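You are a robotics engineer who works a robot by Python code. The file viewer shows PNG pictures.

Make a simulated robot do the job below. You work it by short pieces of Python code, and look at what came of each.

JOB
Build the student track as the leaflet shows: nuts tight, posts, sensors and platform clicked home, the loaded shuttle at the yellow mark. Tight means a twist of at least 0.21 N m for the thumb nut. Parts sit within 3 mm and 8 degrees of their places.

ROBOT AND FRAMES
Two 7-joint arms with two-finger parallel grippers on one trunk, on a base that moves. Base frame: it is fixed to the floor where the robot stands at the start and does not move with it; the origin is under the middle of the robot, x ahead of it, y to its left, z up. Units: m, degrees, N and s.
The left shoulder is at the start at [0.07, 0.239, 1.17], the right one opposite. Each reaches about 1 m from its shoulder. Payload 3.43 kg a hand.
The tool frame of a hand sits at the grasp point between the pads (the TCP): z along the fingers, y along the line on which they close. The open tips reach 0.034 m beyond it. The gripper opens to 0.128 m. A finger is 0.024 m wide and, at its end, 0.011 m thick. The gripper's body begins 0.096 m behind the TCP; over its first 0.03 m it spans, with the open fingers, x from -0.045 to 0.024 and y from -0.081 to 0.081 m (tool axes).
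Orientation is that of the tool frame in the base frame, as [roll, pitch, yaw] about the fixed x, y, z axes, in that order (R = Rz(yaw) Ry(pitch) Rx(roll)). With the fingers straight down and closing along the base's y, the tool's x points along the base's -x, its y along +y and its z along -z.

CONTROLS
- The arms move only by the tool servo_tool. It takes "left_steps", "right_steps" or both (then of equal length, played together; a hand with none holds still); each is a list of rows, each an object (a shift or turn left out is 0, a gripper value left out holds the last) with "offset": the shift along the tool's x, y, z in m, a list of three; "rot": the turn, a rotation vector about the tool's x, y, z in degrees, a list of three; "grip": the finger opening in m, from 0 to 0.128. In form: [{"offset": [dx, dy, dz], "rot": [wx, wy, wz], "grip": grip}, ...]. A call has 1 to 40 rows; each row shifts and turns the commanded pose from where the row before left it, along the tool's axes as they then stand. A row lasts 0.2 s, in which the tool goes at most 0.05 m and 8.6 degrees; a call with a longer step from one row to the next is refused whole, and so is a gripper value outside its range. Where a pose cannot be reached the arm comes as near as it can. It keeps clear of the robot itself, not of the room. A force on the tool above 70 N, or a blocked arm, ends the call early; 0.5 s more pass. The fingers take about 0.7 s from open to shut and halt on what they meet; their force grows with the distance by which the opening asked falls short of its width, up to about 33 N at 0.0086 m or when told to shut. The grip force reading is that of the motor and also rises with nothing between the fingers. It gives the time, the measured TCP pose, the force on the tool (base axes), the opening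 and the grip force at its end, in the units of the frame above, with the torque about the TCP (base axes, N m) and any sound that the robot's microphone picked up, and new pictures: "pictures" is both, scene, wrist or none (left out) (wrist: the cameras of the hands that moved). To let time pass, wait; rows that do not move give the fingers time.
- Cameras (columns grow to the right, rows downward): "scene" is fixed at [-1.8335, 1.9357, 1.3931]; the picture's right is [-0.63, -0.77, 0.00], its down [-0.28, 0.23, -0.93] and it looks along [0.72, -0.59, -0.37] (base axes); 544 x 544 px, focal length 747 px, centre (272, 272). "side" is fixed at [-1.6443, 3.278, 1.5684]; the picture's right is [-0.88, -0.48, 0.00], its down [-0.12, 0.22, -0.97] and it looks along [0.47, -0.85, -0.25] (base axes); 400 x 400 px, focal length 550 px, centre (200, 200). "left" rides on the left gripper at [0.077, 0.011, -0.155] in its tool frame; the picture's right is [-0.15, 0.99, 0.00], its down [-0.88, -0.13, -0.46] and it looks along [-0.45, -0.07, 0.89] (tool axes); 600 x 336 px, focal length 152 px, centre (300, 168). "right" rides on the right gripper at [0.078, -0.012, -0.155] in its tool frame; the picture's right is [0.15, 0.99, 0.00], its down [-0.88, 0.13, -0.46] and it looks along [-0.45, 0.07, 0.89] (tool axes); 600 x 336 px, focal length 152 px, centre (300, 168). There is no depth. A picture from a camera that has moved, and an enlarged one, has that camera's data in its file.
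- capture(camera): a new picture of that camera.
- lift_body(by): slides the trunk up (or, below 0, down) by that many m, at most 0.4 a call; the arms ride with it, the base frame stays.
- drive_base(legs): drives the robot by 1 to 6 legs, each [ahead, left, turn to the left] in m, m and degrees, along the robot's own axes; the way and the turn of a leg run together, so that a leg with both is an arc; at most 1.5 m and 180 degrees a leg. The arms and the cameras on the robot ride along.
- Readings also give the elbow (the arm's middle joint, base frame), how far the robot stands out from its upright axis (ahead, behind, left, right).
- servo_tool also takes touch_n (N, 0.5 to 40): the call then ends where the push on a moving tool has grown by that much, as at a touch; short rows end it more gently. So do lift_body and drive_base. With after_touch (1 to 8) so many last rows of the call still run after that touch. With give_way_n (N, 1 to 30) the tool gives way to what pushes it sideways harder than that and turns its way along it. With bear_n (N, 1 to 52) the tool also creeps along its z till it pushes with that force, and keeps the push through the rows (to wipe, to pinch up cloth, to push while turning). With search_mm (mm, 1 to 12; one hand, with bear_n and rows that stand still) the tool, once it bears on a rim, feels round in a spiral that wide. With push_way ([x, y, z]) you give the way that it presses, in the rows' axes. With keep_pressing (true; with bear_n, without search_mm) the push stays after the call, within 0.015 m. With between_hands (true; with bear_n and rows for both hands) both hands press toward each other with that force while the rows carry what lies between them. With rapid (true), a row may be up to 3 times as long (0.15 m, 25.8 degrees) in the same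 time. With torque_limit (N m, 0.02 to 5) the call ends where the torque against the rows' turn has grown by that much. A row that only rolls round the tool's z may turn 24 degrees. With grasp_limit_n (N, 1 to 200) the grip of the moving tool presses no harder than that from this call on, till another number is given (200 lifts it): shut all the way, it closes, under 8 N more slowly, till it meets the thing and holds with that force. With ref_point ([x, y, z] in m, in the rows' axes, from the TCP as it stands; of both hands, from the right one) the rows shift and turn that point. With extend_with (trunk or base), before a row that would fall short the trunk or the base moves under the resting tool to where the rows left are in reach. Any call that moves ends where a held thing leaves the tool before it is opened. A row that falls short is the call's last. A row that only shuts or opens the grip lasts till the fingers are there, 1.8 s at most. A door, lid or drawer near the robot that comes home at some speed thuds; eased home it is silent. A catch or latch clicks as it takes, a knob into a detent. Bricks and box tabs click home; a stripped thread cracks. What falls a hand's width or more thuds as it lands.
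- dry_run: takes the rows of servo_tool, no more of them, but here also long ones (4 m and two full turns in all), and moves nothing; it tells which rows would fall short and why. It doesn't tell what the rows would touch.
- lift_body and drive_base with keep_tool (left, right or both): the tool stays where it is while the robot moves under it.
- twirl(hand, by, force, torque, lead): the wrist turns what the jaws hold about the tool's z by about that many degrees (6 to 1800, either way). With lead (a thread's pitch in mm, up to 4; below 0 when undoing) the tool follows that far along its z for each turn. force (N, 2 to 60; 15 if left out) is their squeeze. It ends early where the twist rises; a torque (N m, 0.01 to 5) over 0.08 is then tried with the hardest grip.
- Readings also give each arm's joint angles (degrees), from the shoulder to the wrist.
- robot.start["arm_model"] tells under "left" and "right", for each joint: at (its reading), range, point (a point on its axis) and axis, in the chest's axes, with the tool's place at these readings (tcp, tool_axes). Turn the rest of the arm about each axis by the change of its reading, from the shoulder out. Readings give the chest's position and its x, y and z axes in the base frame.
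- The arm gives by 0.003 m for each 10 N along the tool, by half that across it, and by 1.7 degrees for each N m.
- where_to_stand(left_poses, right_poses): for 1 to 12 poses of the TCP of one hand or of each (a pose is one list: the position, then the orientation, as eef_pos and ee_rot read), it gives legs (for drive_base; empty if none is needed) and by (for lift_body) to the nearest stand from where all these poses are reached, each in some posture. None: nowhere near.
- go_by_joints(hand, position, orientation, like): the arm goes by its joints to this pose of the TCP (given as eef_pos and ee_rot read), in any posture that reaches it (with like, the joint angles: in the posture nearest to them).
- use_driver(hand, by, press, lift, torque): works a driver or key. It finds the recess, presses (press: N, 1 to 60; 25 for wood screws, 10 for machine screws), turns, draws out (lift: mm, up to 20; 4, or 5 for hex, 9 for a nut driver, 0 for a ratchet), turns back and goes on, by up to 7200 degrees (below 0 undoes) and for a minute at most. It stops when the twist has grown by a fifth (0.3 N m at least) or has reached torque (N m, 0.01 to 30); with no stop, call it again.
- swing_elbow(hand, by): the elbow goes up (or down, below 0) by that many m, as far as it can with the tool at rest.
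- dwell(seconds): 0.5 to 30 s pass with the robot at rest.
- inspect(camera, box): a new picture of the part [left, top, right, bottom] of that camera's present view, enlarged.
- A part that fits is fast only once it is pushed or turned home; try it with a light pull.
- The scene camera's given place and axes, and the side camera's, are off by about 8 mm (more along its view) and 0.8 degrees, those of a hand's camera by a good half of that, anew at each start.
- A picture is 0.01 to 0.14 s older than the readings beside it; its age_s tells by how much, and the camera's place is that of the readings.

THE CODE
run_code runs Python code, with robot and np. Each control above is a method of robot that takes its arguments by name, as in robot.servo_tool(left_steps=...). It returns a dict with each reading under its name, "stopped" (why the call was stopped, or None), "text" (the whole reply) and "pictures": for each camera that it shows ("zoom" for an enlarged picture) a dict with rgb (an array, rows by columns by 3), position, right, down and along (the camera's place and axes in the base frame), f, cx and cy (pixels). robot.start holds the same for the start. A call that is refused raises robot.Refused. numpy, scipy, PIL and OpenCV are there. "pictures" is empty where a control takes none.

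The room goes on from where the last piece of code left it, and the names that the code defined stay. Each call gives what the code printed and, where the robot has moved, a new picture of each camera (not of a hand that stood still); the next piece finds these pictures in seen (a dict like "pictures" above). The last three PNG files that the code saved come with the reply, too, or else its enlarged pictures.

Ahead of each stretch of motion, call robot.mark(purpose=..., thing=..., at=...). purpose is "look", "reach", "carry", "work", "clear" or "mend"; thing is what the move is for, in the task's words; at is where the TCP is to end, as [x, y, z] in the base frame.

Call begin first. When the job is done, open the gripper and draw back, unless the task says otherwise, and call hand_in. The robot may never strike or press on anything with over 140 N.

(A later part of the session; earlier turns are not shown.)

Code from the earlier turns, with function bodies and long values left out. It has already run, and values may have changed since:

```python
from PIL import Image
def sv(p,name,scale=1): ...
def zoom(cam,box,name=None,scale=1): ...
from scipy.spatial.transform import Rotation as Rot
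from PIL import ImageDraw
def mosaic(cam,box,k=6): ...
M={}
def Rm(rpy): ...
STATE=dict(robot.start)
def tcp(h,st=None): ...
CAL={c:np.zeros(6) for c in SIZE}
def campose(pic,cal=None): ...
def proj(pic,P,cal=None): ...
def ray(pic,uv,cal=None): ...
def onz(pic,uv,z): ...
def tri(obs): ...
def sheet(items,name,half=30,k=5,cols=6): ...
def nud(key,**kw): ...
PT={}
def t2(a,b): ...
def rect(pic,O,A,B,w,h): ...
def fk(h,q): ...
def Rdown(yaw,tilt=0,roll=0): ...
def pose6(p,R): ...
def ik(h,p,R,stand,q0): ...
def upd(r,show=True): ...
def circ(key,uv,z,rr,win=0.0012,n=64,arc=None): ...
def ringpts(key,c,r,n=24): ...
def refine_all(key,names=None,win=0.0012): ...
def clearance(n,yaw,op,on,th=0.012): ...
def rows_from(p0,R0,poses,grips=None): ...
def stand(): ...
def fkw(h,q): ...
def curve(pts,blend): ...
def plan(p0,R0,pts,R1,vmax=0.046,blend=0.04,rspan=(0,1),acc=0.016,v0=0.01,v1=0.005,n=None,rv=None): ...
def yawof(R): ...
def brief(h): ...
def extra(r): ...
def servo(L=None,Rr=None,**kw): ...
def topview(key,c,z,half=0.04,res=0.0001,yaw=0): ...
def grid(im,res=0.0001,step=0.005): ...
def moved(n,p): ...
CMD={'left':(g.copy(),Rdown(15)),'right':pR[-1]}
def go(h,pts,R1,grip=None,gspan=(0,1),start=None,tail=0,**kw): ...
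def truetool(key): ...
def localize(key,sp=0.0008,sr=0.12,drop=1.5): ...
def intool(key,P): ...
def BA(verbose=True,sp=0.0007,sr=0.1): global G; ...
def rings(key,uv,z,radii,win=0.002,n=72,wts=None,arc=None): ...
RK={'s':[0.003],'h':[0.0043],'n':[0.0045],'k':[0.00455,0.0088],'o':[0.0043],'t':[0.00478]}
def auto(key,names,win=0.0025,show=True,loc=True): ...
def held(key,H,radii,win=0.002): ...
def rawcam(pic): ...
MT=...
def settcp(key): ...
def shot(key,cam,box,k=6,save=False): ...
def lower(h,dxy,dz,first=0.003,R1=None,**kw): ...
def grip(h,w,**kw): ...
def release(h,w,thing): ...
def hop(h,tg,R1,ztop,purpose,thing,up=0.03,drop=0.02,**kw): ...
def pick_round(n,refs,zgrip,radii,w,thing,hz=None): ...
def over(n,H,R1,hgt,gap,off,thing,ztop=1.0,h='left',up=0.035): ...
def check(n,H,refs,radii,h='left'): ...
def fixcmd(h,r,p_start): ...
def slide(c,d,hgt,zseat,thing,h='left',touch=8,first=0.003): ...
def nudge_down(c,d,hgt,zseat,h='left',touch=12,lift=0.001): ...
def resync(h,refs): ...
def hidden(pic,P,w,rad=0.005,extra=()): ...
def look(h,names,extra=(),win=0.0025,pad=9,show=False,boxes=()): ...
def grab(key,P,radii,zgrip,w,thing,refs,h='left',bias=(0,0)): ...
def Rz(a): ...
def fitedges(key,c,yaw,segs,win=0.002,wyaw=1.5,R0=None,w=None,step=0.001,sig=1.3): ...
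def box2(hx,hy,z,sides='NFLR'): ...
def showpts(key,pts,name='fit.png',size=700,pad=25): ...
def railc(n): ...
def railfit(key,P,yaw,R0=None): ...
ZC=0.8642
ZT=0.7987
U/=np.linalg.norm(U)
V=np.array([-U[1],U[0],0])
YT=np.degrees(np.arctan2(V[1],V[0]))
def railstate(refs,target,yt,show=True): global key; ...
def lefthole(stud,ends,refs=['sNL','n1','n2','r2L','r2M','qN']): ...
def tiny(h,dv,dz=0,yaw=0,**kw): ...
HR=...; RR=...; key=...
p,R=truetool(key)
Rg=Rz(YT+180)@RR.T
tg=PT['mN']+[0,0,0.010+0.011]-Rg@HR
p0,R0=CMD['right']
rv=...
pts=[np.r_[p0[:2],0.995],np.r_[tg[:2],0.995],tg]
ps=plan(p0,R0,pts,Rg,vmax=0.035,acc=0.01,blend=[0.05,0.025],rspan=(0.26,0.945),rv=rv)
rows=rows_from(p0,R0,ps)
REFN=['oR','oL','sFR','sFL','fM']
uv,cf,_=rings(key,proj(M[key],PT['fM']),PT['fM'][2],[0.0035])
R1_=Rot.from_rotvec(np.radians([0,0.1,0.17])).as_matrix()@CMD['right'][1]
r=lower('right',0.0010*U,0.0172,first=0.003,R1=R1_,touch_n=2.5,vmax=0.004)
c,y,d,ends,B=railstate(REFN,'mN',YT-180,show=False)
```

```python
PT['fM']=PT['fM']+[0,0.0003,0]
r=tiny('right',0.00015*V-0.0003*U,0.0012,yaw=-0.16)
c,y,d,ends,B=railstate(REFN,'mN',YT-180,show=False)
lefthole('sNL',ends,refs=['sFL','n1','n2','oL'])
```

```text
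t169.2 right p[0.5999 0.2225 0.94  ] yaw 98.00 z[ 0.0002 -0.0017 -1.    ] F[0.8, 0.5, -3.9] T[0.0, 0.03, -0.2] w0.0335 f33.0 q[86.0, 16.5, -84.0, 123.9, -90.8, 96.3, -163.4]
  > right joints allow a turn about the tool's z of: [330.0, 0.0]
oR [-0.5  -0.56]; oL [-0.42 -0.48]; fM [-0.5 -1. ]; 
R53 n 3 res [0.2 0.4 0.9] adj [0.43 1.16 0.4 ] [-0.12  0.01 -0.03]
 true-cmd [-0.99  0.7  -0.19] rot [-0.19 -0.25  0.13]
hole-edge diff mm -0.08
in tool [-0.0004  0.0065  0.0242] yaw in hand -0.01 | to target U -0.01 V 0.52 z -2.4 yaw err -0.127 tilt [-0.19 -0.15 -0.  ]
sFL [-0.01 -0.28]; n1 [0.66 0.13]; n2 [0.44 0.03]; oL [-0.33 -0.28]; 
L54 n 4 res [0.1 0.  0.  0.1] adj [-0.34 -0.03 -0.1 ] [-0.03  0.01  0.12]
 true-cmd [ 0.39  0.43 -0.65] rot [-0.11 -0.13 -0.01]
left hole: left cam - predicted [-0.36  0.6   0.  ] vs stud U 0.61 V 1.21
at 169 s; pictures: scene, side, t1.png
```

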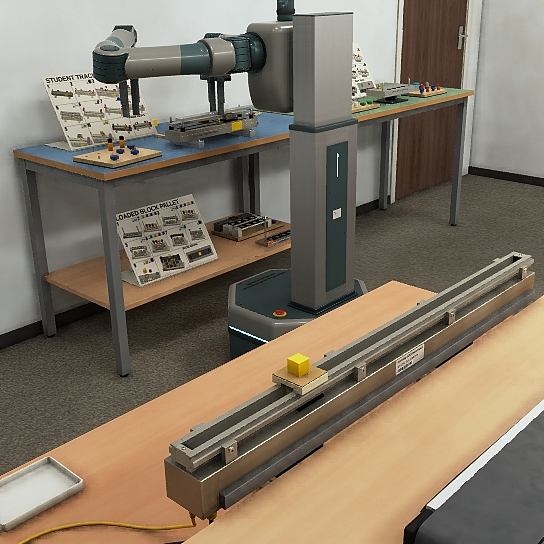

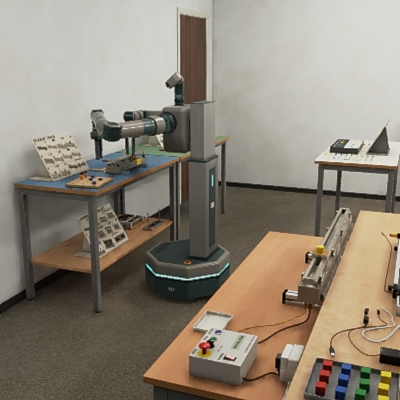

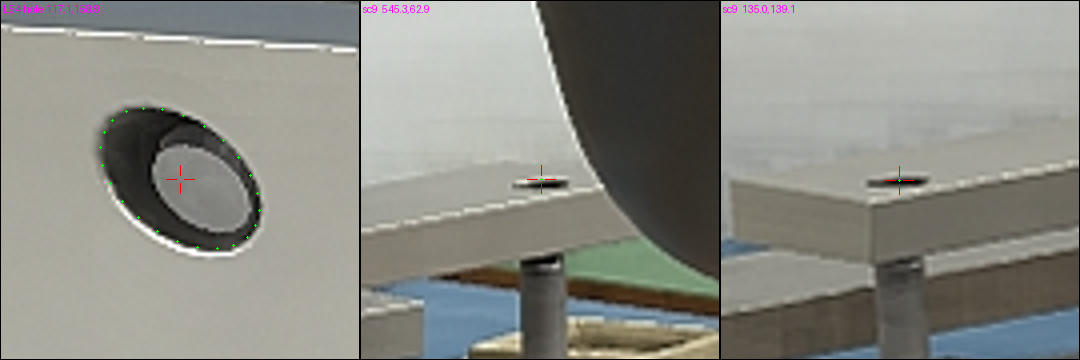

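```python
r=tiny('right',0.00055*V+0.0002*U,0.0003,yaw=-0.15)
c,y,d,ends,B=railstate(REFN,'mN',YT-180,show=False)
lefthole('sNL',ends,refs=['sFL','n1','n2','oL'])
```

```text
t170.0 right p[0.6012 0.2217 0.9397] yaw 98.00 z[-0.0012 -0.0037 -1.    ] F[0.3, -1.4, -4.1] T[0.0, 0.0, -0.03] w0.0335 f33.0 q[85.9, 16.6, -84.0, 123.8, -90.8, 96.3, -163.7]
  > right joints allow a turn about the tool's z of: [330.0, 0.0]
oR [-0.54 -1.23]; oL [-0.4  -0.59]; fM [-0.6 -1.3]; 
R55 n 3 res [0.1 0.4 0.5] adj [ 0.66  1.92 -0.19] [-0.16  0.01 -0.  ]
 true-cmd [-0.8   0.36 -0.91] rot [-0.24 -0.15  0.26]
hole-edge diff mm 0.0
in tool [-0.0004  0.0066  0.0242] yaw in hand 0.067 | to target U -0.58 V -0.09 z -1.4 yaw err -0.191 tilt [-0.24 -0.05 -0.  ]
sFL [ 0.03 -0.23]; n1 [0.68 0.25]; n2 [0.57 0.04]; oL [-0.29 -0.26]; 
L56 n 4 res [0.1 0.1 0.2 0.2] adj [-0.38 -0.03 -0.16] [-0.04  0.01  0.12]
 true-cmd [ 0.36  0.4  -0.71] rot [-0.12 -0.13 -0.01]
left hole: left cam - predicted [-0.31  0.45  0.  ] vs stud U -0.13 V 0.78
at 170 s; pictures: scene, side, t1.png
```

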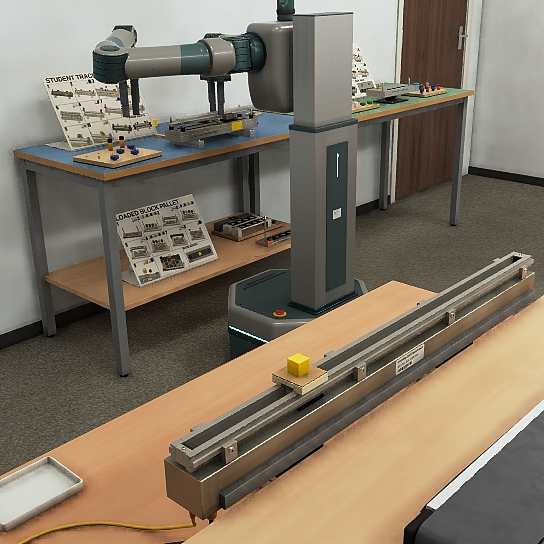

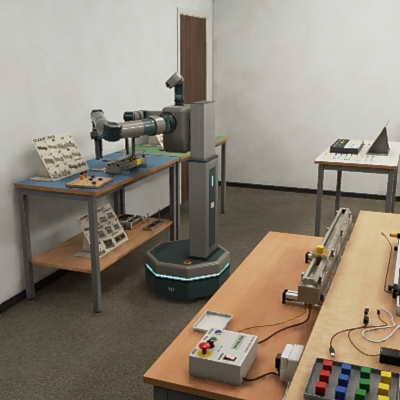

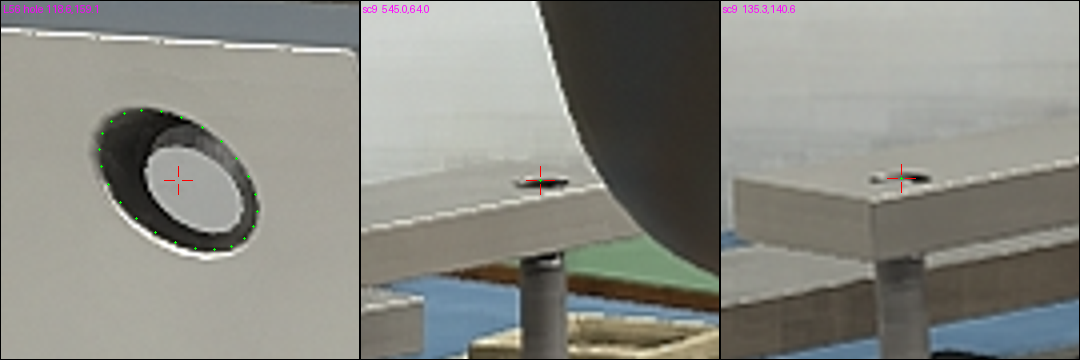

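```python
p0,R0=CMD['right']; R1_=Rz(-0.17)@R0; dz=c[2]-ZC-0.026+0.0003; a=p0-0.00015*U
ps=[(a,R1_),(a-[0,0,0.0005],R1_),(a-[0,0,0.0015],R1_),(a-[0,0,0.0035],R1_)]+[(a-[0,0,z],R1_) for z in np.linspace(0.0035,dz,7)[1:]]
r=servo(None,rows_from(p0,R0,ps),touch_n=3); CMD['right']=ps[-1]; fixcmd('right',r,None)
c,y,d,ends,B=railstate(REFN,'mN',YT-180,show=False); print('top above seat mm',(c[2]-ZC-0.026)*1e3)
lefthole('sNL',ends,refs=['sFL','n1','n2','oL'])
```

```text
t172.4 right p[0.6004 0.2217 0.9158] yaw 97.60 z[-0.0061  0.0062 -1.    ] F[-0.5, 0.0, -1.7] T[0.29, 0.02, -0.07] w0.0335 f32.9 q[83.6, 17.1, -85.6, 124.0, -94.0, 95.0, -163.6]
  > right joints allow a turn about the tool's z of: [330.0, 0.0]
oR [-0.26 -0.21]; oL [0.18 0.82]; fM [-0.2 -0.1]; 
R57 n 3 res [0.  0.4 0.4] adj [ 0.45  1.16 -0.21] [-0.27  0.02  0.06]
 true-cmd [-1.42  0.27  1.38] rot [ 0.26  0.   -0.  ]
hole-edge diff mm 0.07
in tool [-0.0002  0.0065  0.0242] yaw in hand 0.109 | to target U -0.29 V 0.52 z 21.5 yaw err 0.204 tilt [ 0.26  0.1  -0.  ]
top above seat mm 2.0007474090341337
sFL [ 0.01 -0.23]; n1 [0.6  0.16]; n2 [0.44 0.04]; oL [-0.03 -0.16]; 
L58 n 4 res [0.2 0.1 0.  0.1] adj [-0.12  0.16 -0.07] [-0.05  0.05  0.08]
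 true-cmd [ 0.62  0.46 -0.68] rot [-0.14 -0.1  -0.06]
left hole: left cam - predicted [-2.25  2.76  0.  ] vs stud U 2.72 V 1.73
at 172 s; pictures: scene, right, side, t1.png
```

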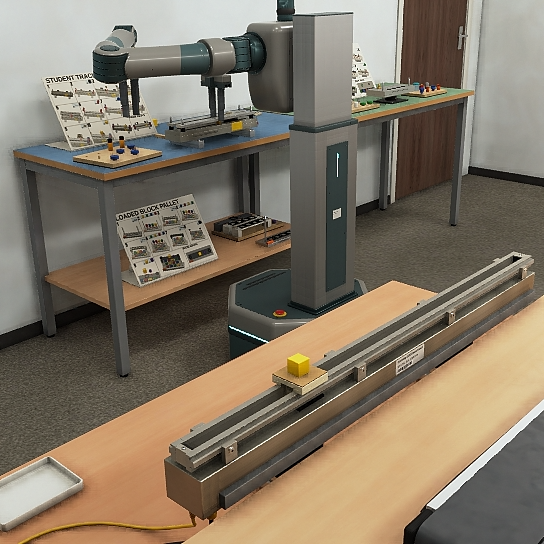

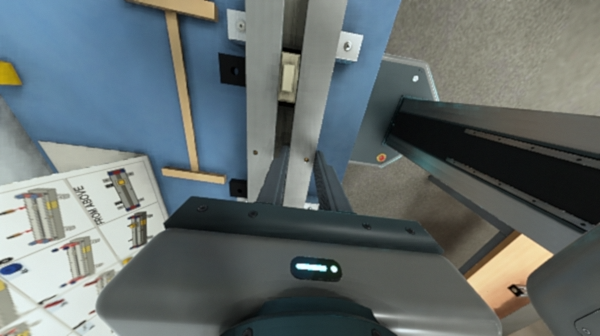

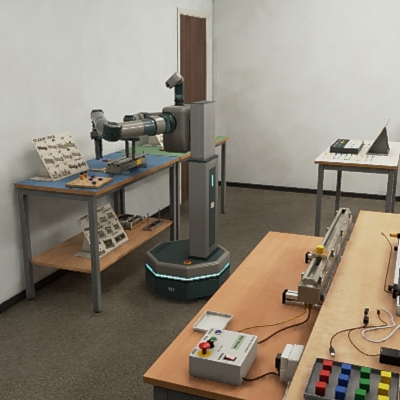

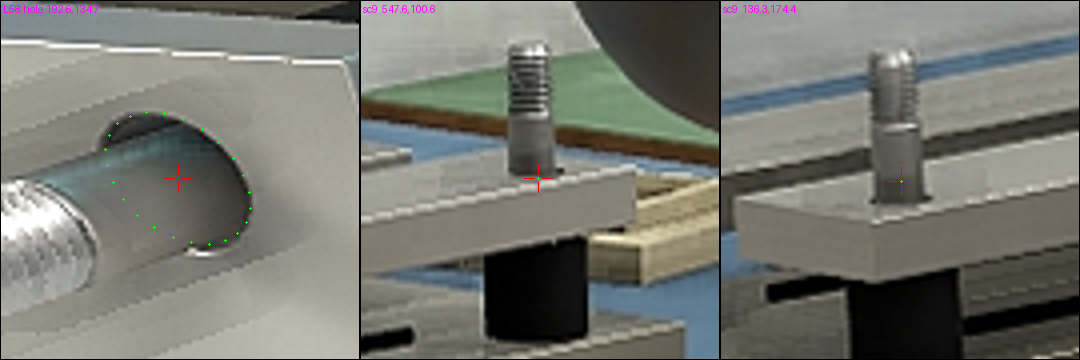

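```python
r=tiny('right',np.zeros(3),0.0015)
release('right',0.043,'rail')
shot('sc9','scene',[160,100,262,135])
pts=[np.r_[PT[n][:2],ZC+0.026] for n in['sNL','sFL','sNR','sFR']]+[np.r_[(PT[n]+s*0.0147*U-0.0099*V)[:2],ZC+z] for n,s in[('sNL',-1),('sNR',1)] for z in(0.016,0.026)]
im=Image.fromarray(M['sc9']['rgb']).resize((1836,630),Image.BICUBIC); d_=ImageDraw.Draw(im)
for q in proj(M['sc9'],np.array(pts))*3: d_.ellipse([q[0]-2,q[1]-2,q[0]+2,q[1]+2],fill=(0,255,0))
im.save('t2.png')
key,it=look('right',REFN,[PT['mark']+[0,0,0.03]+0.03*U],pad=14)
sv(grid(topview(key,PT['mark'],ZC+0.027,half=0.04,yaw=YT)),'t1.png')
```

```text
t172.9 right p[0.6003 0.2224 0.9153] yaw 97.60 z[-0.0059  0.0045 -1.    ] F[-1.0, -0.8, -0.4] T[0.15, 0.06, 0.0] w0.0335 f32.8 q[83.5, 17.0, -85.7, 123.9, -94.0, 95.0, -163.7]
  > right joints allow a turn about the tool's z of: [340.0, 0.0]
t173.5 right p[0.5992 0.2225 0.913 ] yaw 97.60 z[ 0.0017  0.0002 -1.    ] F[0.2, -0.2, 0.1] T[-0.02, 0.01, -0.01] w0.0433 f0.0 q[83.5, 16.7, -86.0, 123.8, -94.4, 95.2, -163.5]
  > left_mean force: [0.32, -0.16, 0.14]
  > right_mean force: [-0.26, -0.31, -0.02]
  > right joints allow a turn about the tool's z of: [340.0, 0.0]
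oR [-0.28 -0.22]; oL [-0.13  0.22]; fM [-0.37 -0.48]; 
R59 n 3 res [0.2 0.4 0.7] adj [0.44 1.05 0.26] [-0.2   0.05 -0.02]
 true-cmd [-1.46  1.31 -0.34] rot [-0.13 -0.21 -0.  ]
at 174 s; pictures: scene, right, side, t2.png, t1.png
```

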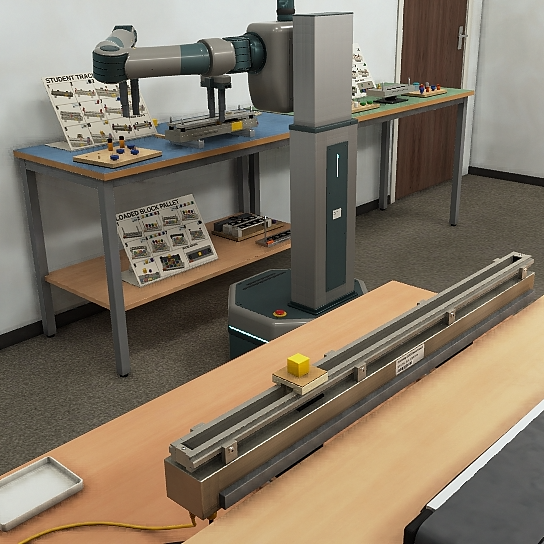

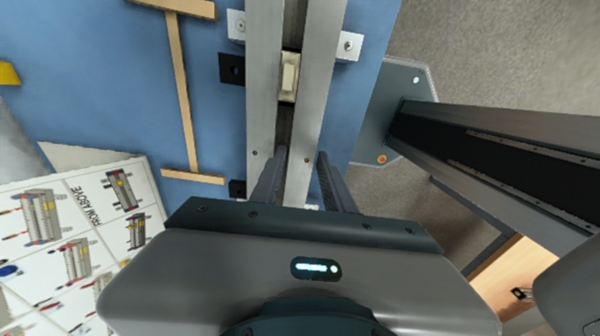

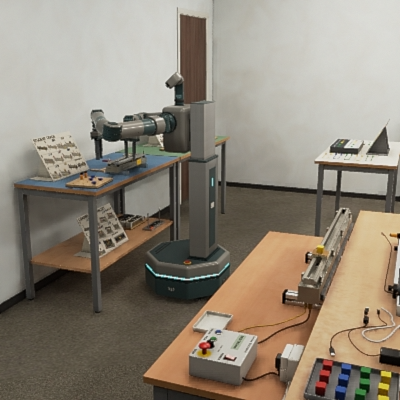

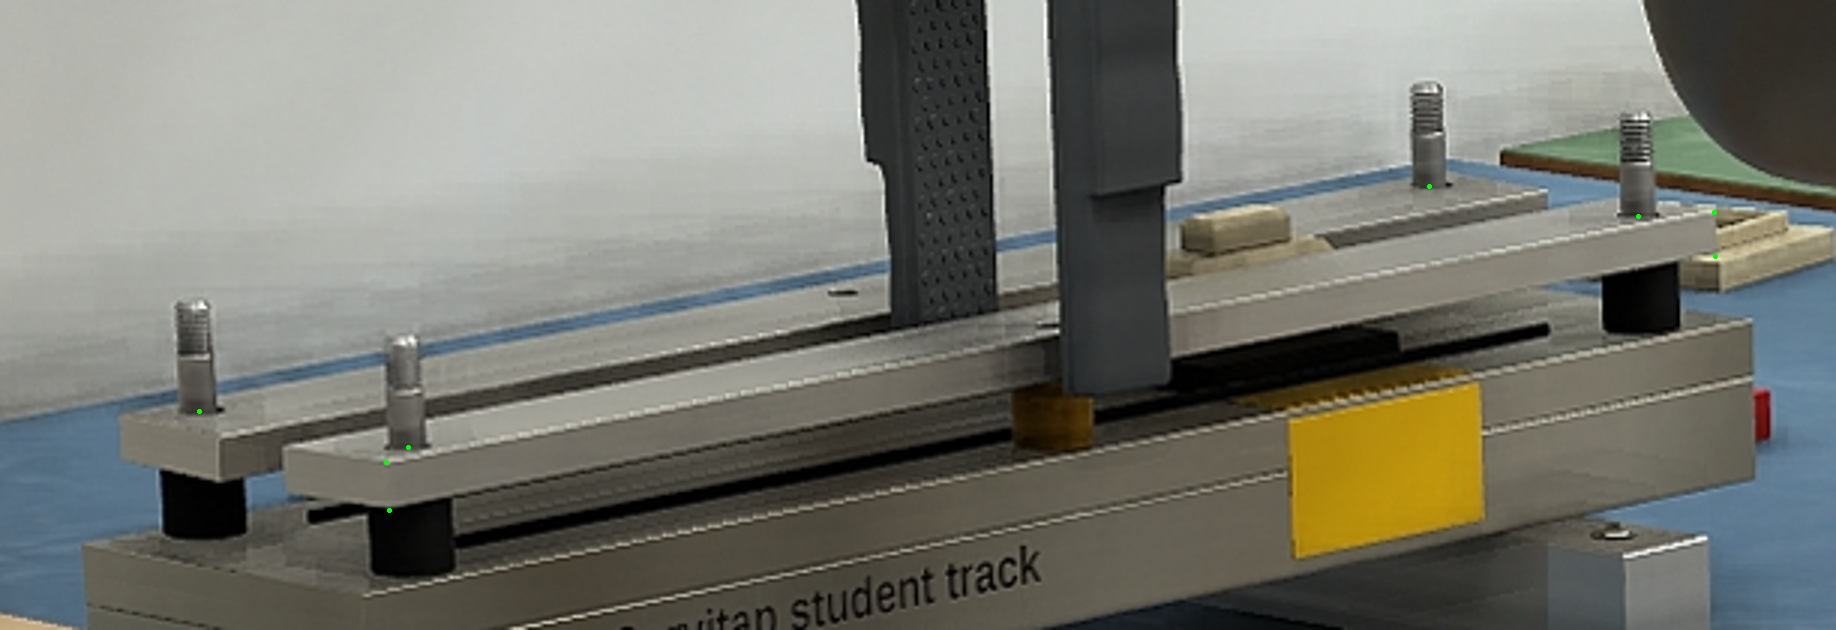

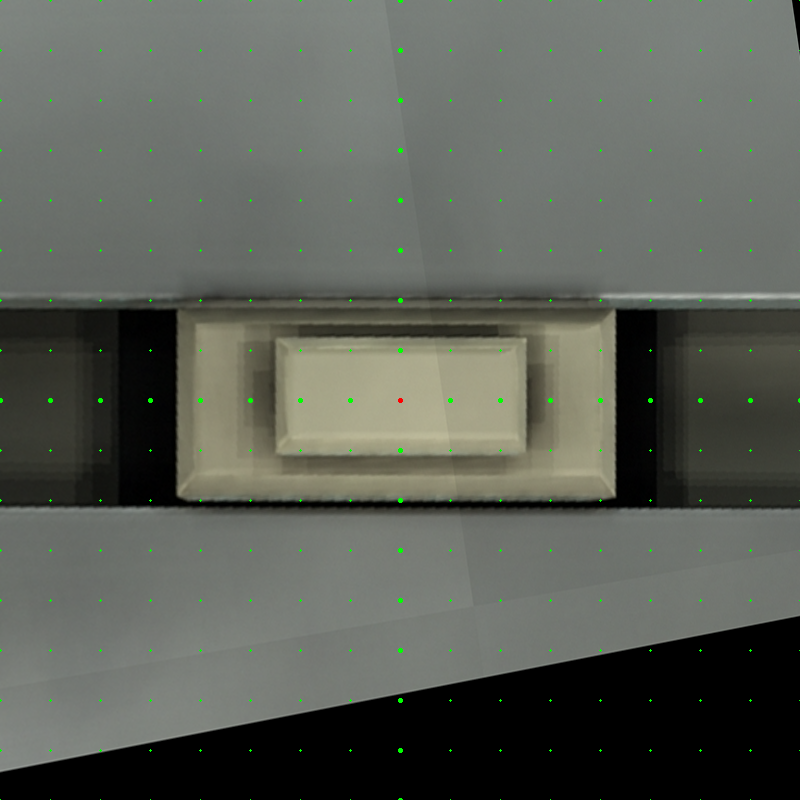

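```python
def stopc(n):
    a=PT[n+'F']-PT[n+'N']; return (PT[n+'F']+PT[n+'N'])/2,np.degrees(np.arctan2(a[1],a[0]))
s2,ys2=stopc('t2'); print(s2,ys2,np.linalg.norm(PT['t2F']-PT['t2N']))
CMD['right']=(truetool(key)[0],CMD['right'][1])
r=hop('right',s2+[0,0,0.040],Rdown(ys2),0.98,'reach','end stop',up=0.03,drop=0.04,grip=0.052,gspan=(0.3,0.5))
key,it=look('right',['t2N','t2F','t1N','t1F','oR','sFR'],[s2+[0.05,0.02,0],s2-[0.05,0.02,0]],pad=12)
print(intool(key,s2)); sv(grid(topview(key,s2,s2[2],half=0.055,res=0.00015,yaw=ys2),res=0.00015),'t1.png')
```

```text
[0.9489 0.031  0.8114] 11.455893653247683 0.06803200579569703
t177.3 right p[0.9512 0.0299 0.8531] yaw 11.50 z[ 0.0003 -0.0017 -1.    ] F[-0.1, 0.3, -0.6] T[0.01, 0.05, -0.02] w0.0524 f0.0 q[80.2, 28.4, -83.9, 65.8, -98.6, 87.6, -146.8]
  > right joints allow a turn about the tool's z of: [320.0, -20.0]
  rows 17 err mm [ 2.31 -1.09  1.74] deg [-0.1  -0.02  0.04]
t2N [ 1.08 -1.23]; t2F [ 0.91 -1.29]; t1F [ 0.93 -1.41]; 
R60 n 3 res [0.4 0.3 0.1] adj [-1.05  0.78 -0.12] [ 0.13 -0.02  0.01]
 true-cmd [ 1.79 -0.72  0.83] rot [ 0.07  0.03 -0.07]
[0.0016 0.001  0.0408]
at 177 s; pictures: scene, right, side, t1.png
```

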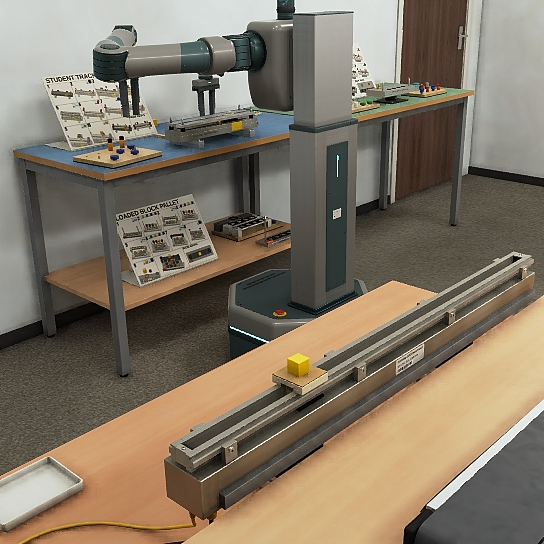

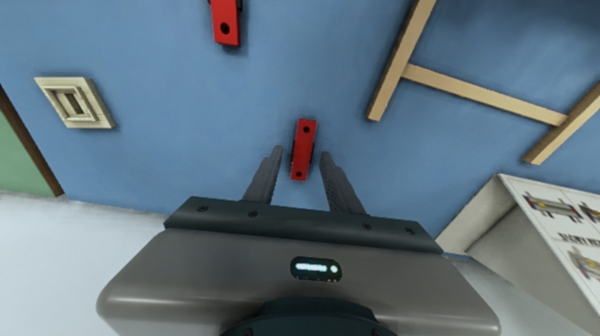

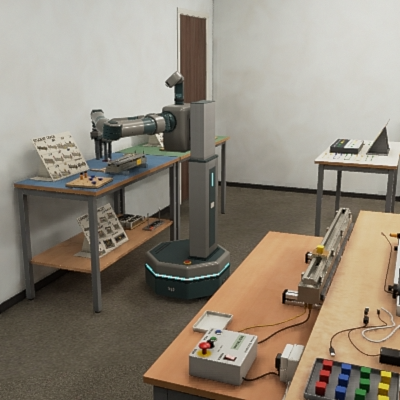

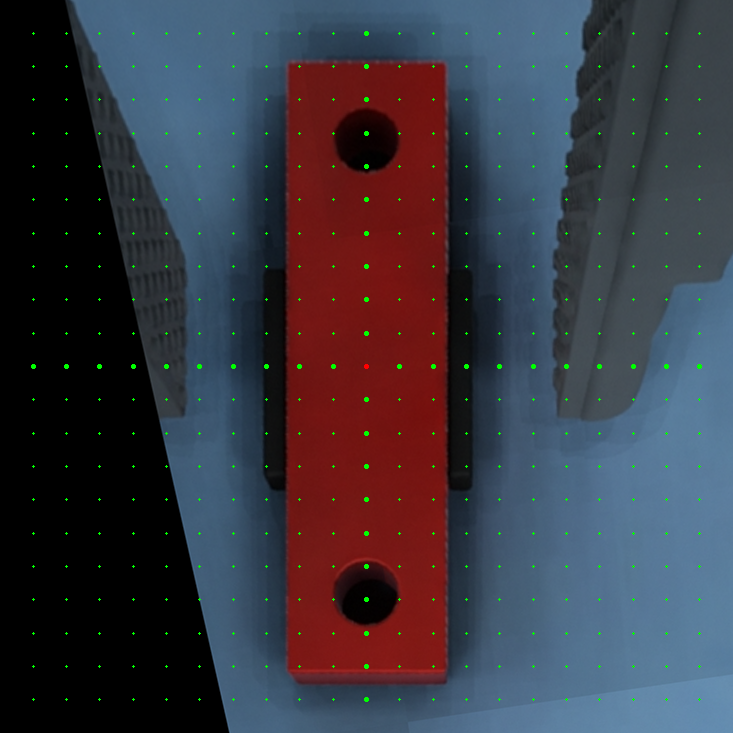

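```python
shot('Rplat1','right',[25,65,125,140]); M['Rplat1']['adj']=M[key]['adj']
def twoholes(key,a,b):
    ua,ca,pa=rings(key,proj(M[key],a),a[2],[0.00478],0.0025); ub,cb,pb=rings(key,proj(M[key],b),b[2],[0.00478],0.0025)
    return ca,cb,[(key,ua,'N',pa),(key,ub,'F',pb)]
def grab_stop(n,refs):
    global key,HN,HF
    s,ys=stopc(n); p,R=truetool(key); d=s-(p+R@[0,0,0.04]); dz=p[2]-(ZT+0.0368)
    robot.mark(purpose='reach',thing='end stop',at=[float(x) for x in CMD['right'][0]+[d[0],d[1],-dz]])
    r=lower('right',d*0.7,dz,touch_n=6); fixcmd('right',r,None)
    if r['stopped']: return
    grip('right',0.0)
    key,it=look('right',refs,[PT[n+'N'],PT[n+'F']])
    ca,cb,it=twoholes(key,PT[n+'N'],PT[n+'F']); HN,HF=intool(key,ca),intool(key,cb); print('holes in tool',HN,HF,np.linalg.norm(HN-HF),'z by reading',STATE['right_eef_pos'][2]-ca[2])
    sheet(it,'fit.png',half=45,k=3)
grab_stop('t2',['t1F','t1N'])
```

```text
t178.7 right p[0.9484 0.0307 0.8353] yaw 11.50 z[ 0. -0. -1.] F[0.0, -0.3, -0.9] T[0.03, -0.01, -0.04] w0.0524 f0.1 q[78.9, 28.2, -84.2, 65.6, -99.2, 86.2, -146.8]
  > right joints allow a turn about the tool's z of: [320.0, -20.0]
  rows 5 err mm [ 0.75 -0.76  0.63] deg [-0.   -0.    0.04]
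t179.4 right p[0.9489 0.0308 0.8352] yaw 11.50 z[ 0.0003 -0.0017 -1.    ] F[0.3, -0.4, -0.2] T[0.01, -0.02, -0.01] w0.0311 f32.5 q[79.0, 28.1, -84.3, 65.4, -99.2, 86.3, -146.9]
  > left_mean force: [0.34, -0.01, -0.33]
  > right_mean force: [-0.21, -0.18, -0.15]
  > right joints allow a turn about the tool's z of: [320.0, -20.0]
t1F [-0.68 -0.88]; 
R61 n 1 res [0.] adj [ 0.49  0.54 -0.3 ] [ 0.05 -0.03  0.01]
 true-cmd [1.67 0.73 2.01] rot [-0.14 -0.03  0.05]
holes in tool [ 0.0339 -0.0001  0.0253] [-0.0345 -0.      0.0253] 0.06838851562808113 z by reading 0.023860566664314575
at 179 s; pictures: scene, right, side, fit.png
```

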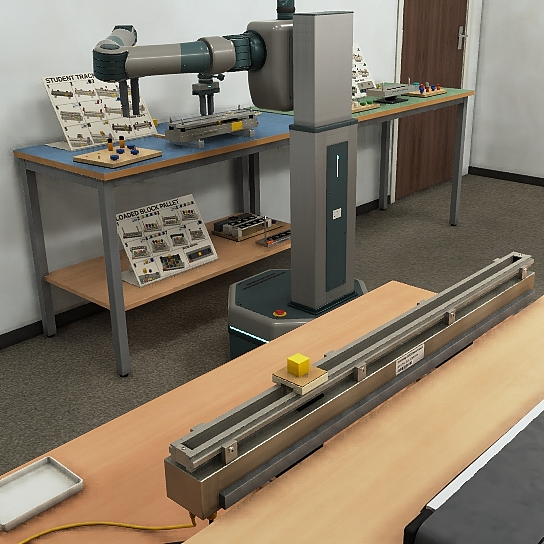

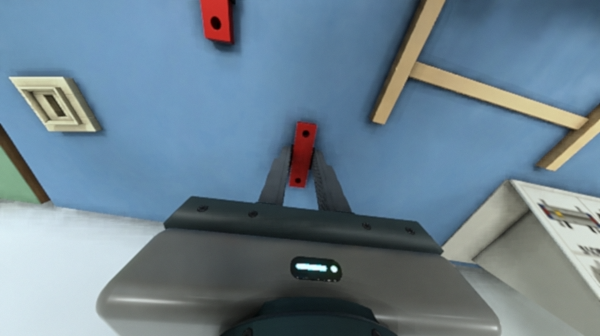

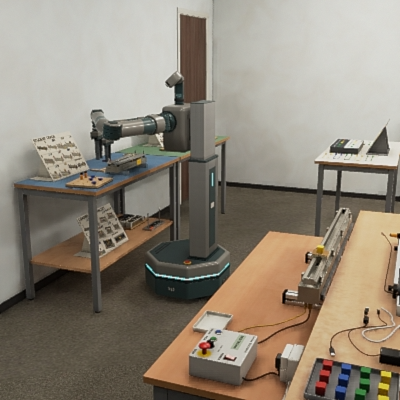

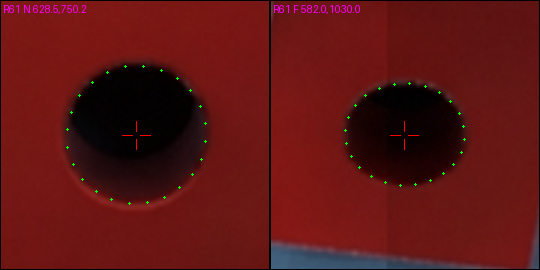

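```python
def camtool(h):
    t,Rt=MT[h]; return t+Rt@CAL[h][:3]
def rescale(a,b,L,h='right'):
    o=camtool(h); s=L/np.linalg.norm(a-b); return o+(a-o)*s,o+(b-o)*s
HN,HF=rescale(HN,HF,0.06805); print(HN,HF)
HST=0.0127
def carry_stop(side,up=0.035):
    PT['m'+side]=(PT['sN'+side]+PT['sF'+side])/2
    dv=HF-HN; yh=np.degrees(np.arctan2(dv[1],-dv[0]))
    return over('m'+side,(HN+HF)/2,Rdown(YT-yh),HST,0.007,(0,0),'end stop',ztop=1.0,h='right',up=up)
def stopstate(side,refs):
    global key
    key,it=look('right',refs,[PT['sN'+side]+[0,0,0.02],PT['sF'+side]+[0,0,0.02]],pad=12)
    p,R=truetool(key); ca,cb,i2=twoholes(key,p+R@HN,p+R@HF); dn=PT['sN'+side]-ca; df=PT['sF'+side]-cb
    print('N: U %.2f V %.2f | F: U %.2f V %.2f | z %.1f %.1f'%(dn@U*1e3,dn@V*1e3,df@U*1e3,df@V*1e3,dn[2]*1e3,df[2]*1e3),intool(key,ca),intool(key,cb))
    sheet(it+i2,'fit.png',half=45,k=2,cols=9)
    return (ca+cb)/2,(dn+df)/2,np.degrees(-((df-dn)@U)/0.068)
CMD['right']=(CMD['right'][0]+[0.001,0,0.001],CMD['right'][1])
carry_stop('L')
PT['fN']=PT['hN']+[0,0,0.026]
c,d,dy=stopstate('L',['oL','oR','sNR','sFR','n4','n2','n3','fM']); print(dy)
```

```text
[ 0.0342 -0.0001  0.0244] [-0.0339 -0.0001  0.0244]
t183.3 right p[0.6024 0.4099 0.9559] yaw 7.80 z[ 0.0035  0.0005 -1.    ] F[-0.1, 0.3, -1.4] T[0.01, -0.03, 0.05] w0.0311 f32.7 q[88.7, -7.5, -85.1, 95.4, -91.3, 95.2, -77.6]
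  > right joints allow a turn about the tool's z of: [250.0, -90.0]
  rows 17 err mm [-0.7  -1.06 -1.89] deg [ 0.03 -0.2   0.19]
oL [-0.16  0.18]; oR [-0.12 -0.15]; sFR [ 0.08 -0.6 ]; n4 [-0.43  0.16]; n2 [-0.45  0.02]; n3 [-0.47  0.06]; fM [-0.35 -0.29]; 
R62 n 7 res [0.5 0.3 0.2 0.1 0.1 0.  1.1] adj [ 0.45 -0.18 -0.18] [ 0.03  0.01 -0.02]
 true-cmd [-0.96 -0.27 -1.55] rot [-0.01 -0.17  0.18]
N: U -0.31 V 0.93 | F: U -0.18 V 1.04 | z -18.0 -18.3 [ 0.0342 -0.0002  0.0244] [-0.0337 -0.0002  0.0244]
-0.10538842117446884
at 183 s; pictures: scene, right, side, fit.png
```

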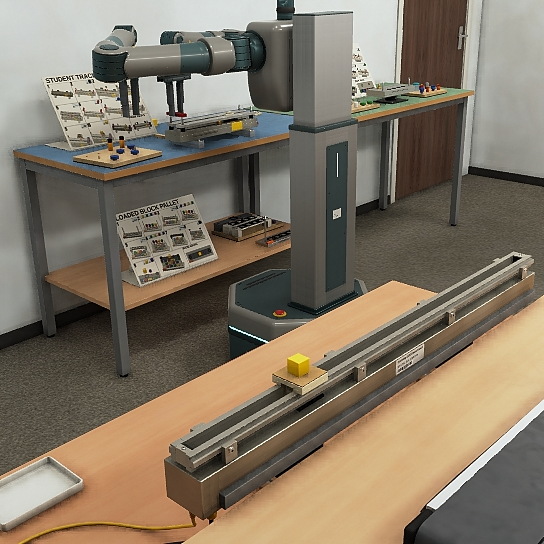

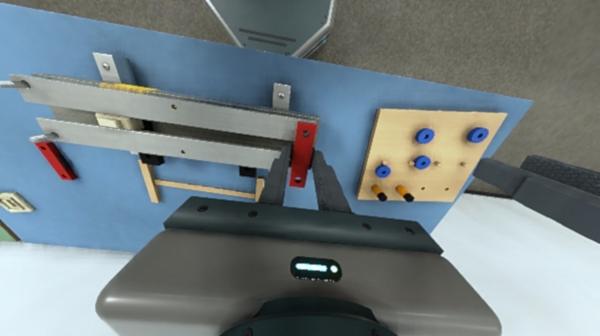

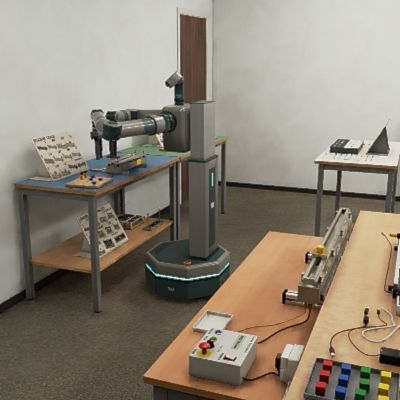

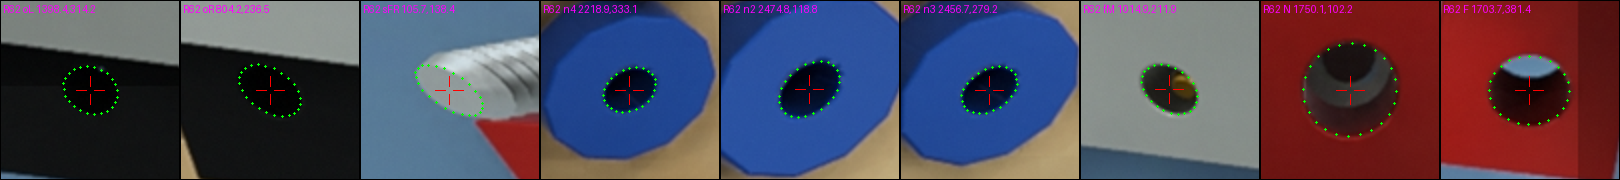

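```python
r=slide(c,0.00065*V-0.0002*U,HST,ZC+0.026+0.0002,'end stop',h='right',touch=5)
c,d,dy=stopstate('L',['oL','oR','sNR','sFR','n4','n2','n3']); print('above seat',(c[2]-HST-ZC-0.026)*1e3)
```

```text
t185.3 right p[0.6033 0.4087 0.9265] yaw 7.80 z[ 0.0035  0.0005 -1.    ] F[-0.6, 0.7, 0.0] T[0.02, -0.07, -0.02] w0.0311 f33.1 q[86.4, -7.3, -87.3, 95.3, -93.6, 93.3, -77.9]
  > right joints allow a turn about the tool's z of: [250.0, -90.0]
  rows 7 err mm [-0.42 -2.55 -2.54] deg [ 0.03 -0.2   0.19]
oL [-0.64 -1.93]; oR [-1.08 -2.1 ]; n4 [-0.22 -1.62]; n2 [-0.18 -1.57]; n3 [-0.07 -1.55]; 
R63 n 5 res [0.2 0.2 0.2 0.2 0.1] adj [ 0.74  1.51 -0.11] [0.01 0.01 0.12]
 true-cmd [-0.31 -0.78 -1.92] rot [ 0.05 -0.16  0.12]
N: U 0.17 V -0.91 | F: U -0.23 V -0.40 | z 11.1 10.8 [0.0335 0.0006 0.0244] [-0.0339  0.0001  0.0244]
above seat -0.17575319772686684
at 185 s; pictures: scene, right, side, fit.png
```

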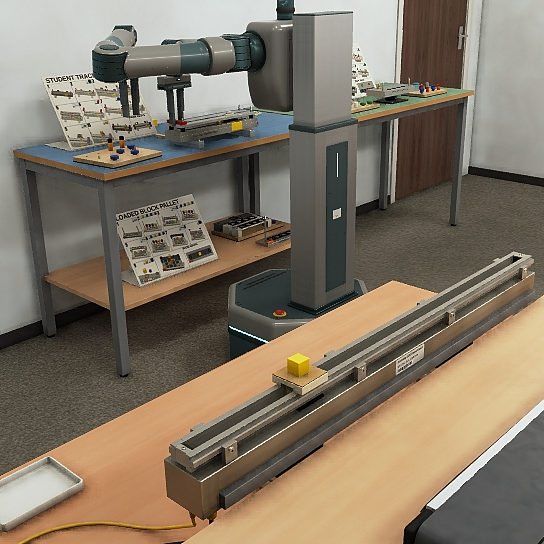

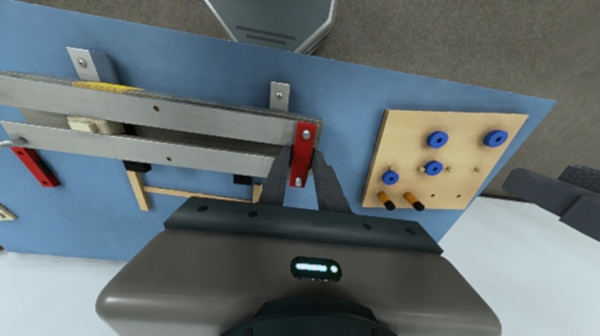

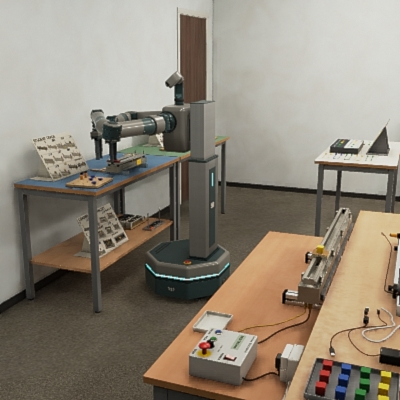

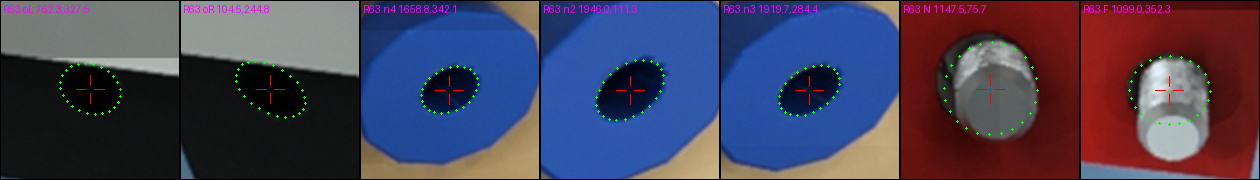

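```python
release('right',0.047,'end stop')
s1,ys1=stopc('t1')
CMD['right']=(CMD['right'][0]+[0,-0.0005,-0.001],CMD['right'][1])
r=hop('right',s1+[0,0,0.040],Rdown(ys1),0.995,'reach','end stop',up=0.03,drop=0.05)
key,it=look('right',['t1N','t1F','sFR','sNR','oR'],[s1],pad=12); print(intool(key,s1))
if np.linalg.norm(intool(key,s1)[:2])<0.005:
    grab_stop('t1',['sFR','sNR','oR'])
    HN,HF=rescale(HN,HF,0.06805); print(HN,HF)
```

```text
t185.8 right p[0.6033 0.4082 0.9275] yaw 7.70 z[ 0.0017  0.0002 -1.    ] F[-0.5, -0.3, 0.1] T[0.01, 0.01, 0.0] w0.0469 f0.0 q[86.4, -7.3, -87.3, 95.4, -93.6, 93.4, -77.8]
  > left_mean force: [0.3, -0.13, 0.13]
  > right_mean force: [0.31, 0.47, -0.41]
  > right joints allow a turn about the tool's z of: [250.0, -90.0]
t190.5 right p[ 0.8151 -0.0996  0.8509] yaw 12.40 z[ 0.0021 -0.0013 -1.    ] F[0.0, -0.1, -0.4] T[0.01, 0.01, -0.01] w0.0469 f0.0 q[75.6, 54.2, -82.2, 101.1, -99.2, 87.6, -138.5]
  > right joints allow a turn about the tool's z of: [310.0, -30.0]
  rows 18 err mm [ 0.53 -1.83 -0.46] deg [-0.08 -0.12 -0.15]
t1N [ 1.14 -0.8 ]; t1F [ 0.8  -0.84]; oR [ 1.55 -2.36]; 
R64 n 3 res [0.2 0.2 0. ] adj [-1.24  0.54  0.78] [0.04 0.01 0.02]
 true-cmd [ 0.43 -0.83 -0.12] rot [-0.03  0.02 -0.11]
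[0.0002 0.0009 0.0399]
t192.0 right p[ 0.8143 -0.0979  0.8349] yaw 12.50 z[ 0.0021 -0.0013 -1.    ] F[0.4, 0.1, 0.2] T[-0.01, 0.02, -0.01] w0.0469 f0.1 q[74.3, 53.9, -82.6, 100.7, -100.3, 86.2, -138.4]
  > right joints allow a turn about the tool's z of: [310.0, -30.0]
  rows 5 err mm [ 0.02 -0.72 -0.72] deg [-0.08 -0.12 -0.05]
t192.6 right p[ 0.8142 -0.0981  0.8352] yaw 12.40 z[ 0.0007 -0.0034 -1.    ] F[0.7, -0.1, -0.1] T[0.03, -0.01, 0.0] w0.0312 f32.8 q[74.3, 53.9, -82.6, 100.7, -100.2, 86.3, -138.4]
  > left_mean force: [-0.01, 0.11, 0.19]
  > right_mean force: [-0.45, -0.1, 0.0]
  > right joints allow a turn about the tool's z of: [310.0, -30.0]
oR [-0.43  1.76]; 
R65 n 1 res [0.] adj [ 0.16 -0.18 -0.44] [-0.06 -0.01 -0.01]
 true-cmd [ 0.33 -1.41  1.45] rot [-0.11 -0.05 -0.13]
holes in tool [ 0.034  -0.0002  0.0257] [-0.0345  0.0001  0.0257] 0.06844757748655012 z by reading 0.0238084331741929
[ 0.0342 -0.0003  0.0246] [-0.0338 -0.      0.0247]
at 193 s; pictures: scene, right, side, fit.png
```

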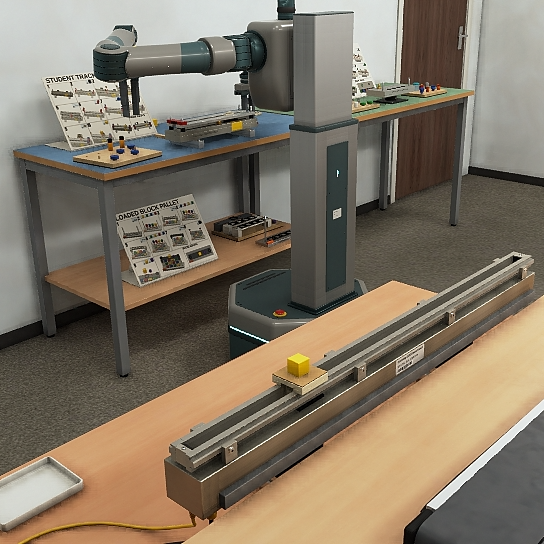

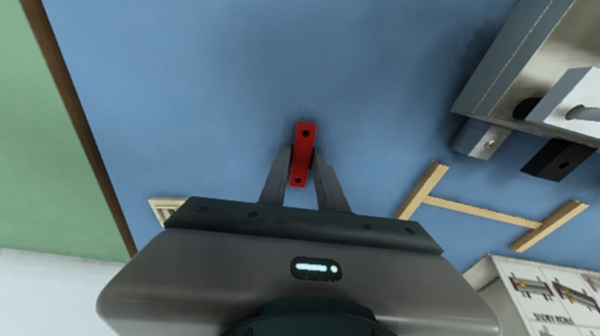

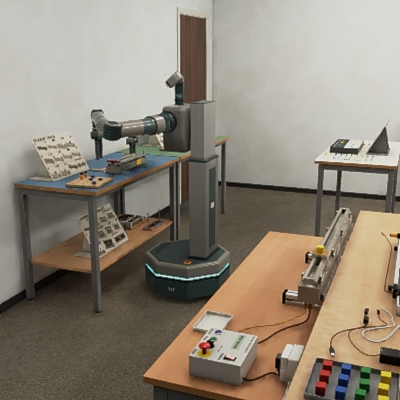

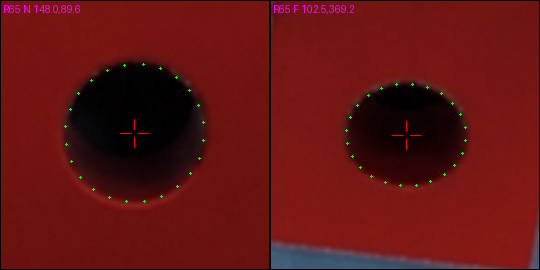

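```python
for n in['fM','fN']:
    cs=[rings(k,proj(M[k],PT[n]),PT[n][2],[0.0035])[1] for k in['R62'] ]; print(n,(np.array(cs)-PT[n])*1e3) if n=='fM' else None
try:
    shotk='R62'; PT['fM']=rings('R62',proj(M['R62'],PT['fM']),PT['fM'][2],[0.0035])[1]
except Exception as e: print(e)
carry_stop('R',up=0.075)
REFE=['oL','oR','sNL','sFL','fM']
c,d,dy=stopstate('R',REFE); print(dy)
```

```text
fM [[-0.1833 -0.1735  0.    ]]
t195.2 right p[0.6506 0.0439 0.959 ] yaw 7.50 z[ 0.0035  0.0005 -1.    ] F[0.2, 0.3, -1.1] T[0.0, -0.02, 0.01] w0.0312 f33.0 q[85.3, 44.2, -79.4, 131.2, -88.1, 97.7, -93.2]
  > right joints allow a turn about the tool's z of: [260.0, -70.0]
  rows 11 err mm [-1.73 -0.25  0.96] deg [ 0.03 -0.2   0.07]
oL [ 0.67 -0.05]; sNL [0.71 0.3 ]; sFL [0.98 0.4 ]; fM [ 0.89 -0.61]; 
R66 n 4 res [0.9 0.  0.2 0.5] adj [-0.74  1.1  -0.  ] [-0.09 -0.01  0.01]
 true-cmd [-1.21  0.75  0.46] rot [ 0.02 -0.07  0.02]
N: U 0.86 V 1.25 | F: U 0.85 V 1.16 | z -20.2 -20.1 [ 0.0344 -0.0003  0.0246] [-0.0337 -0.0001  0.0247]
0.007096862396598816
at 195 s; pictures: scene, right, side, fit.png
```

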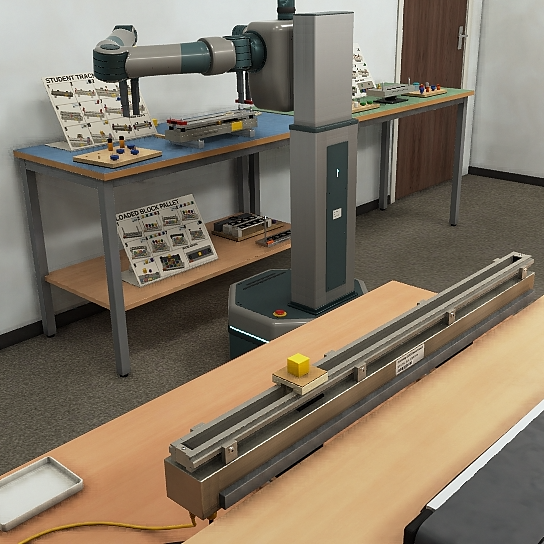

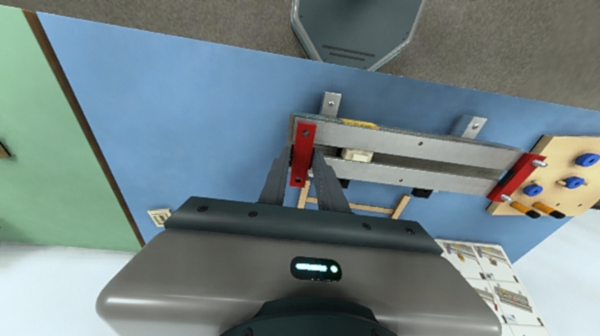

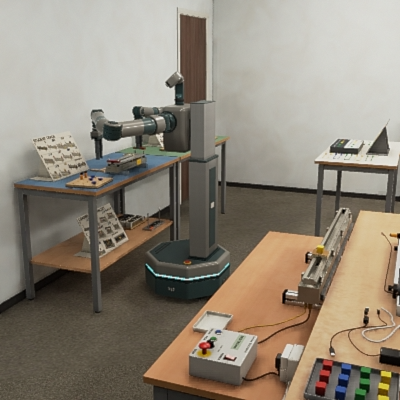

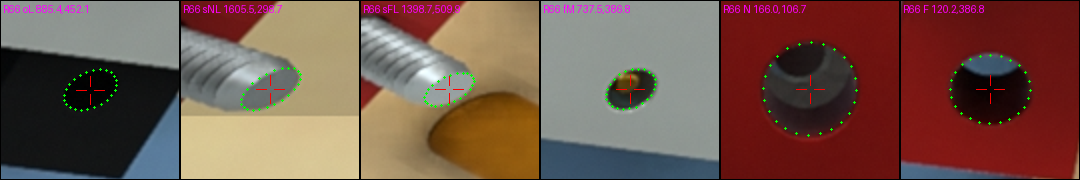

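```python
r=slide(c,0.0007*V+0.0005*U,HST,ZC+0.026+0.0002,'end stop',h='right',touch=5)
c,d,dy=stopstate('R',REFE); print('above seat',(c[2]-HST-ZC-0.026)*1e3)
PL=np.array([0.9875,-0.2625,ZT])
sv(np.hstack([grid(topview(k,PL,ZT+0.007,half=0.05,res=0.000125,yaw=0),res=0.000125) for k in['R31','Rplat1']]),'t1.png')
```

```text
t197.2 right p[0.6521 0.0432 0.9265] yaw 7.60 z[ 0.0017  0.0002 -1.    ] F[-0.4, 0.3, -0.2] T[0.01, -0.05, 0.03] w0.0312 f33.0 q[82.3, 44.4, -82.0, 131.1, -92.7, 95.5, -93.9]
  > right joints allow a turn about the tool's z of: [260.0, -70.0]
  rows 8 err mm [-0.99 -0.55 -0.75] deg [ 0.01 -0.1   0.17]
oL [ 0.86 -0.78]; sNL [ 0.35 -0.34]; sFL [0.82 0.12]; fM [ 1.15 -1.33]; 
R67 n 4 res [0.5 0.2 0.3 0.4] adj [-0.97  2.49 -0.38] [-0.08  0.04 -0.1 ]
 true-cmd [-1.5   0.94  0.52] rot [-0.13 -0.    0.03]
N: U 0.78 V -0.91 | F: U 0.23 V -0.30 | z 10.5 10.6 [ 0.0327 -0.      0.0246] [-0.0348 -0.0004  0.0247]
above seat 0.2559467826959393
at 197 s; pictures: scene, right, side, fit.png, t1.png
```

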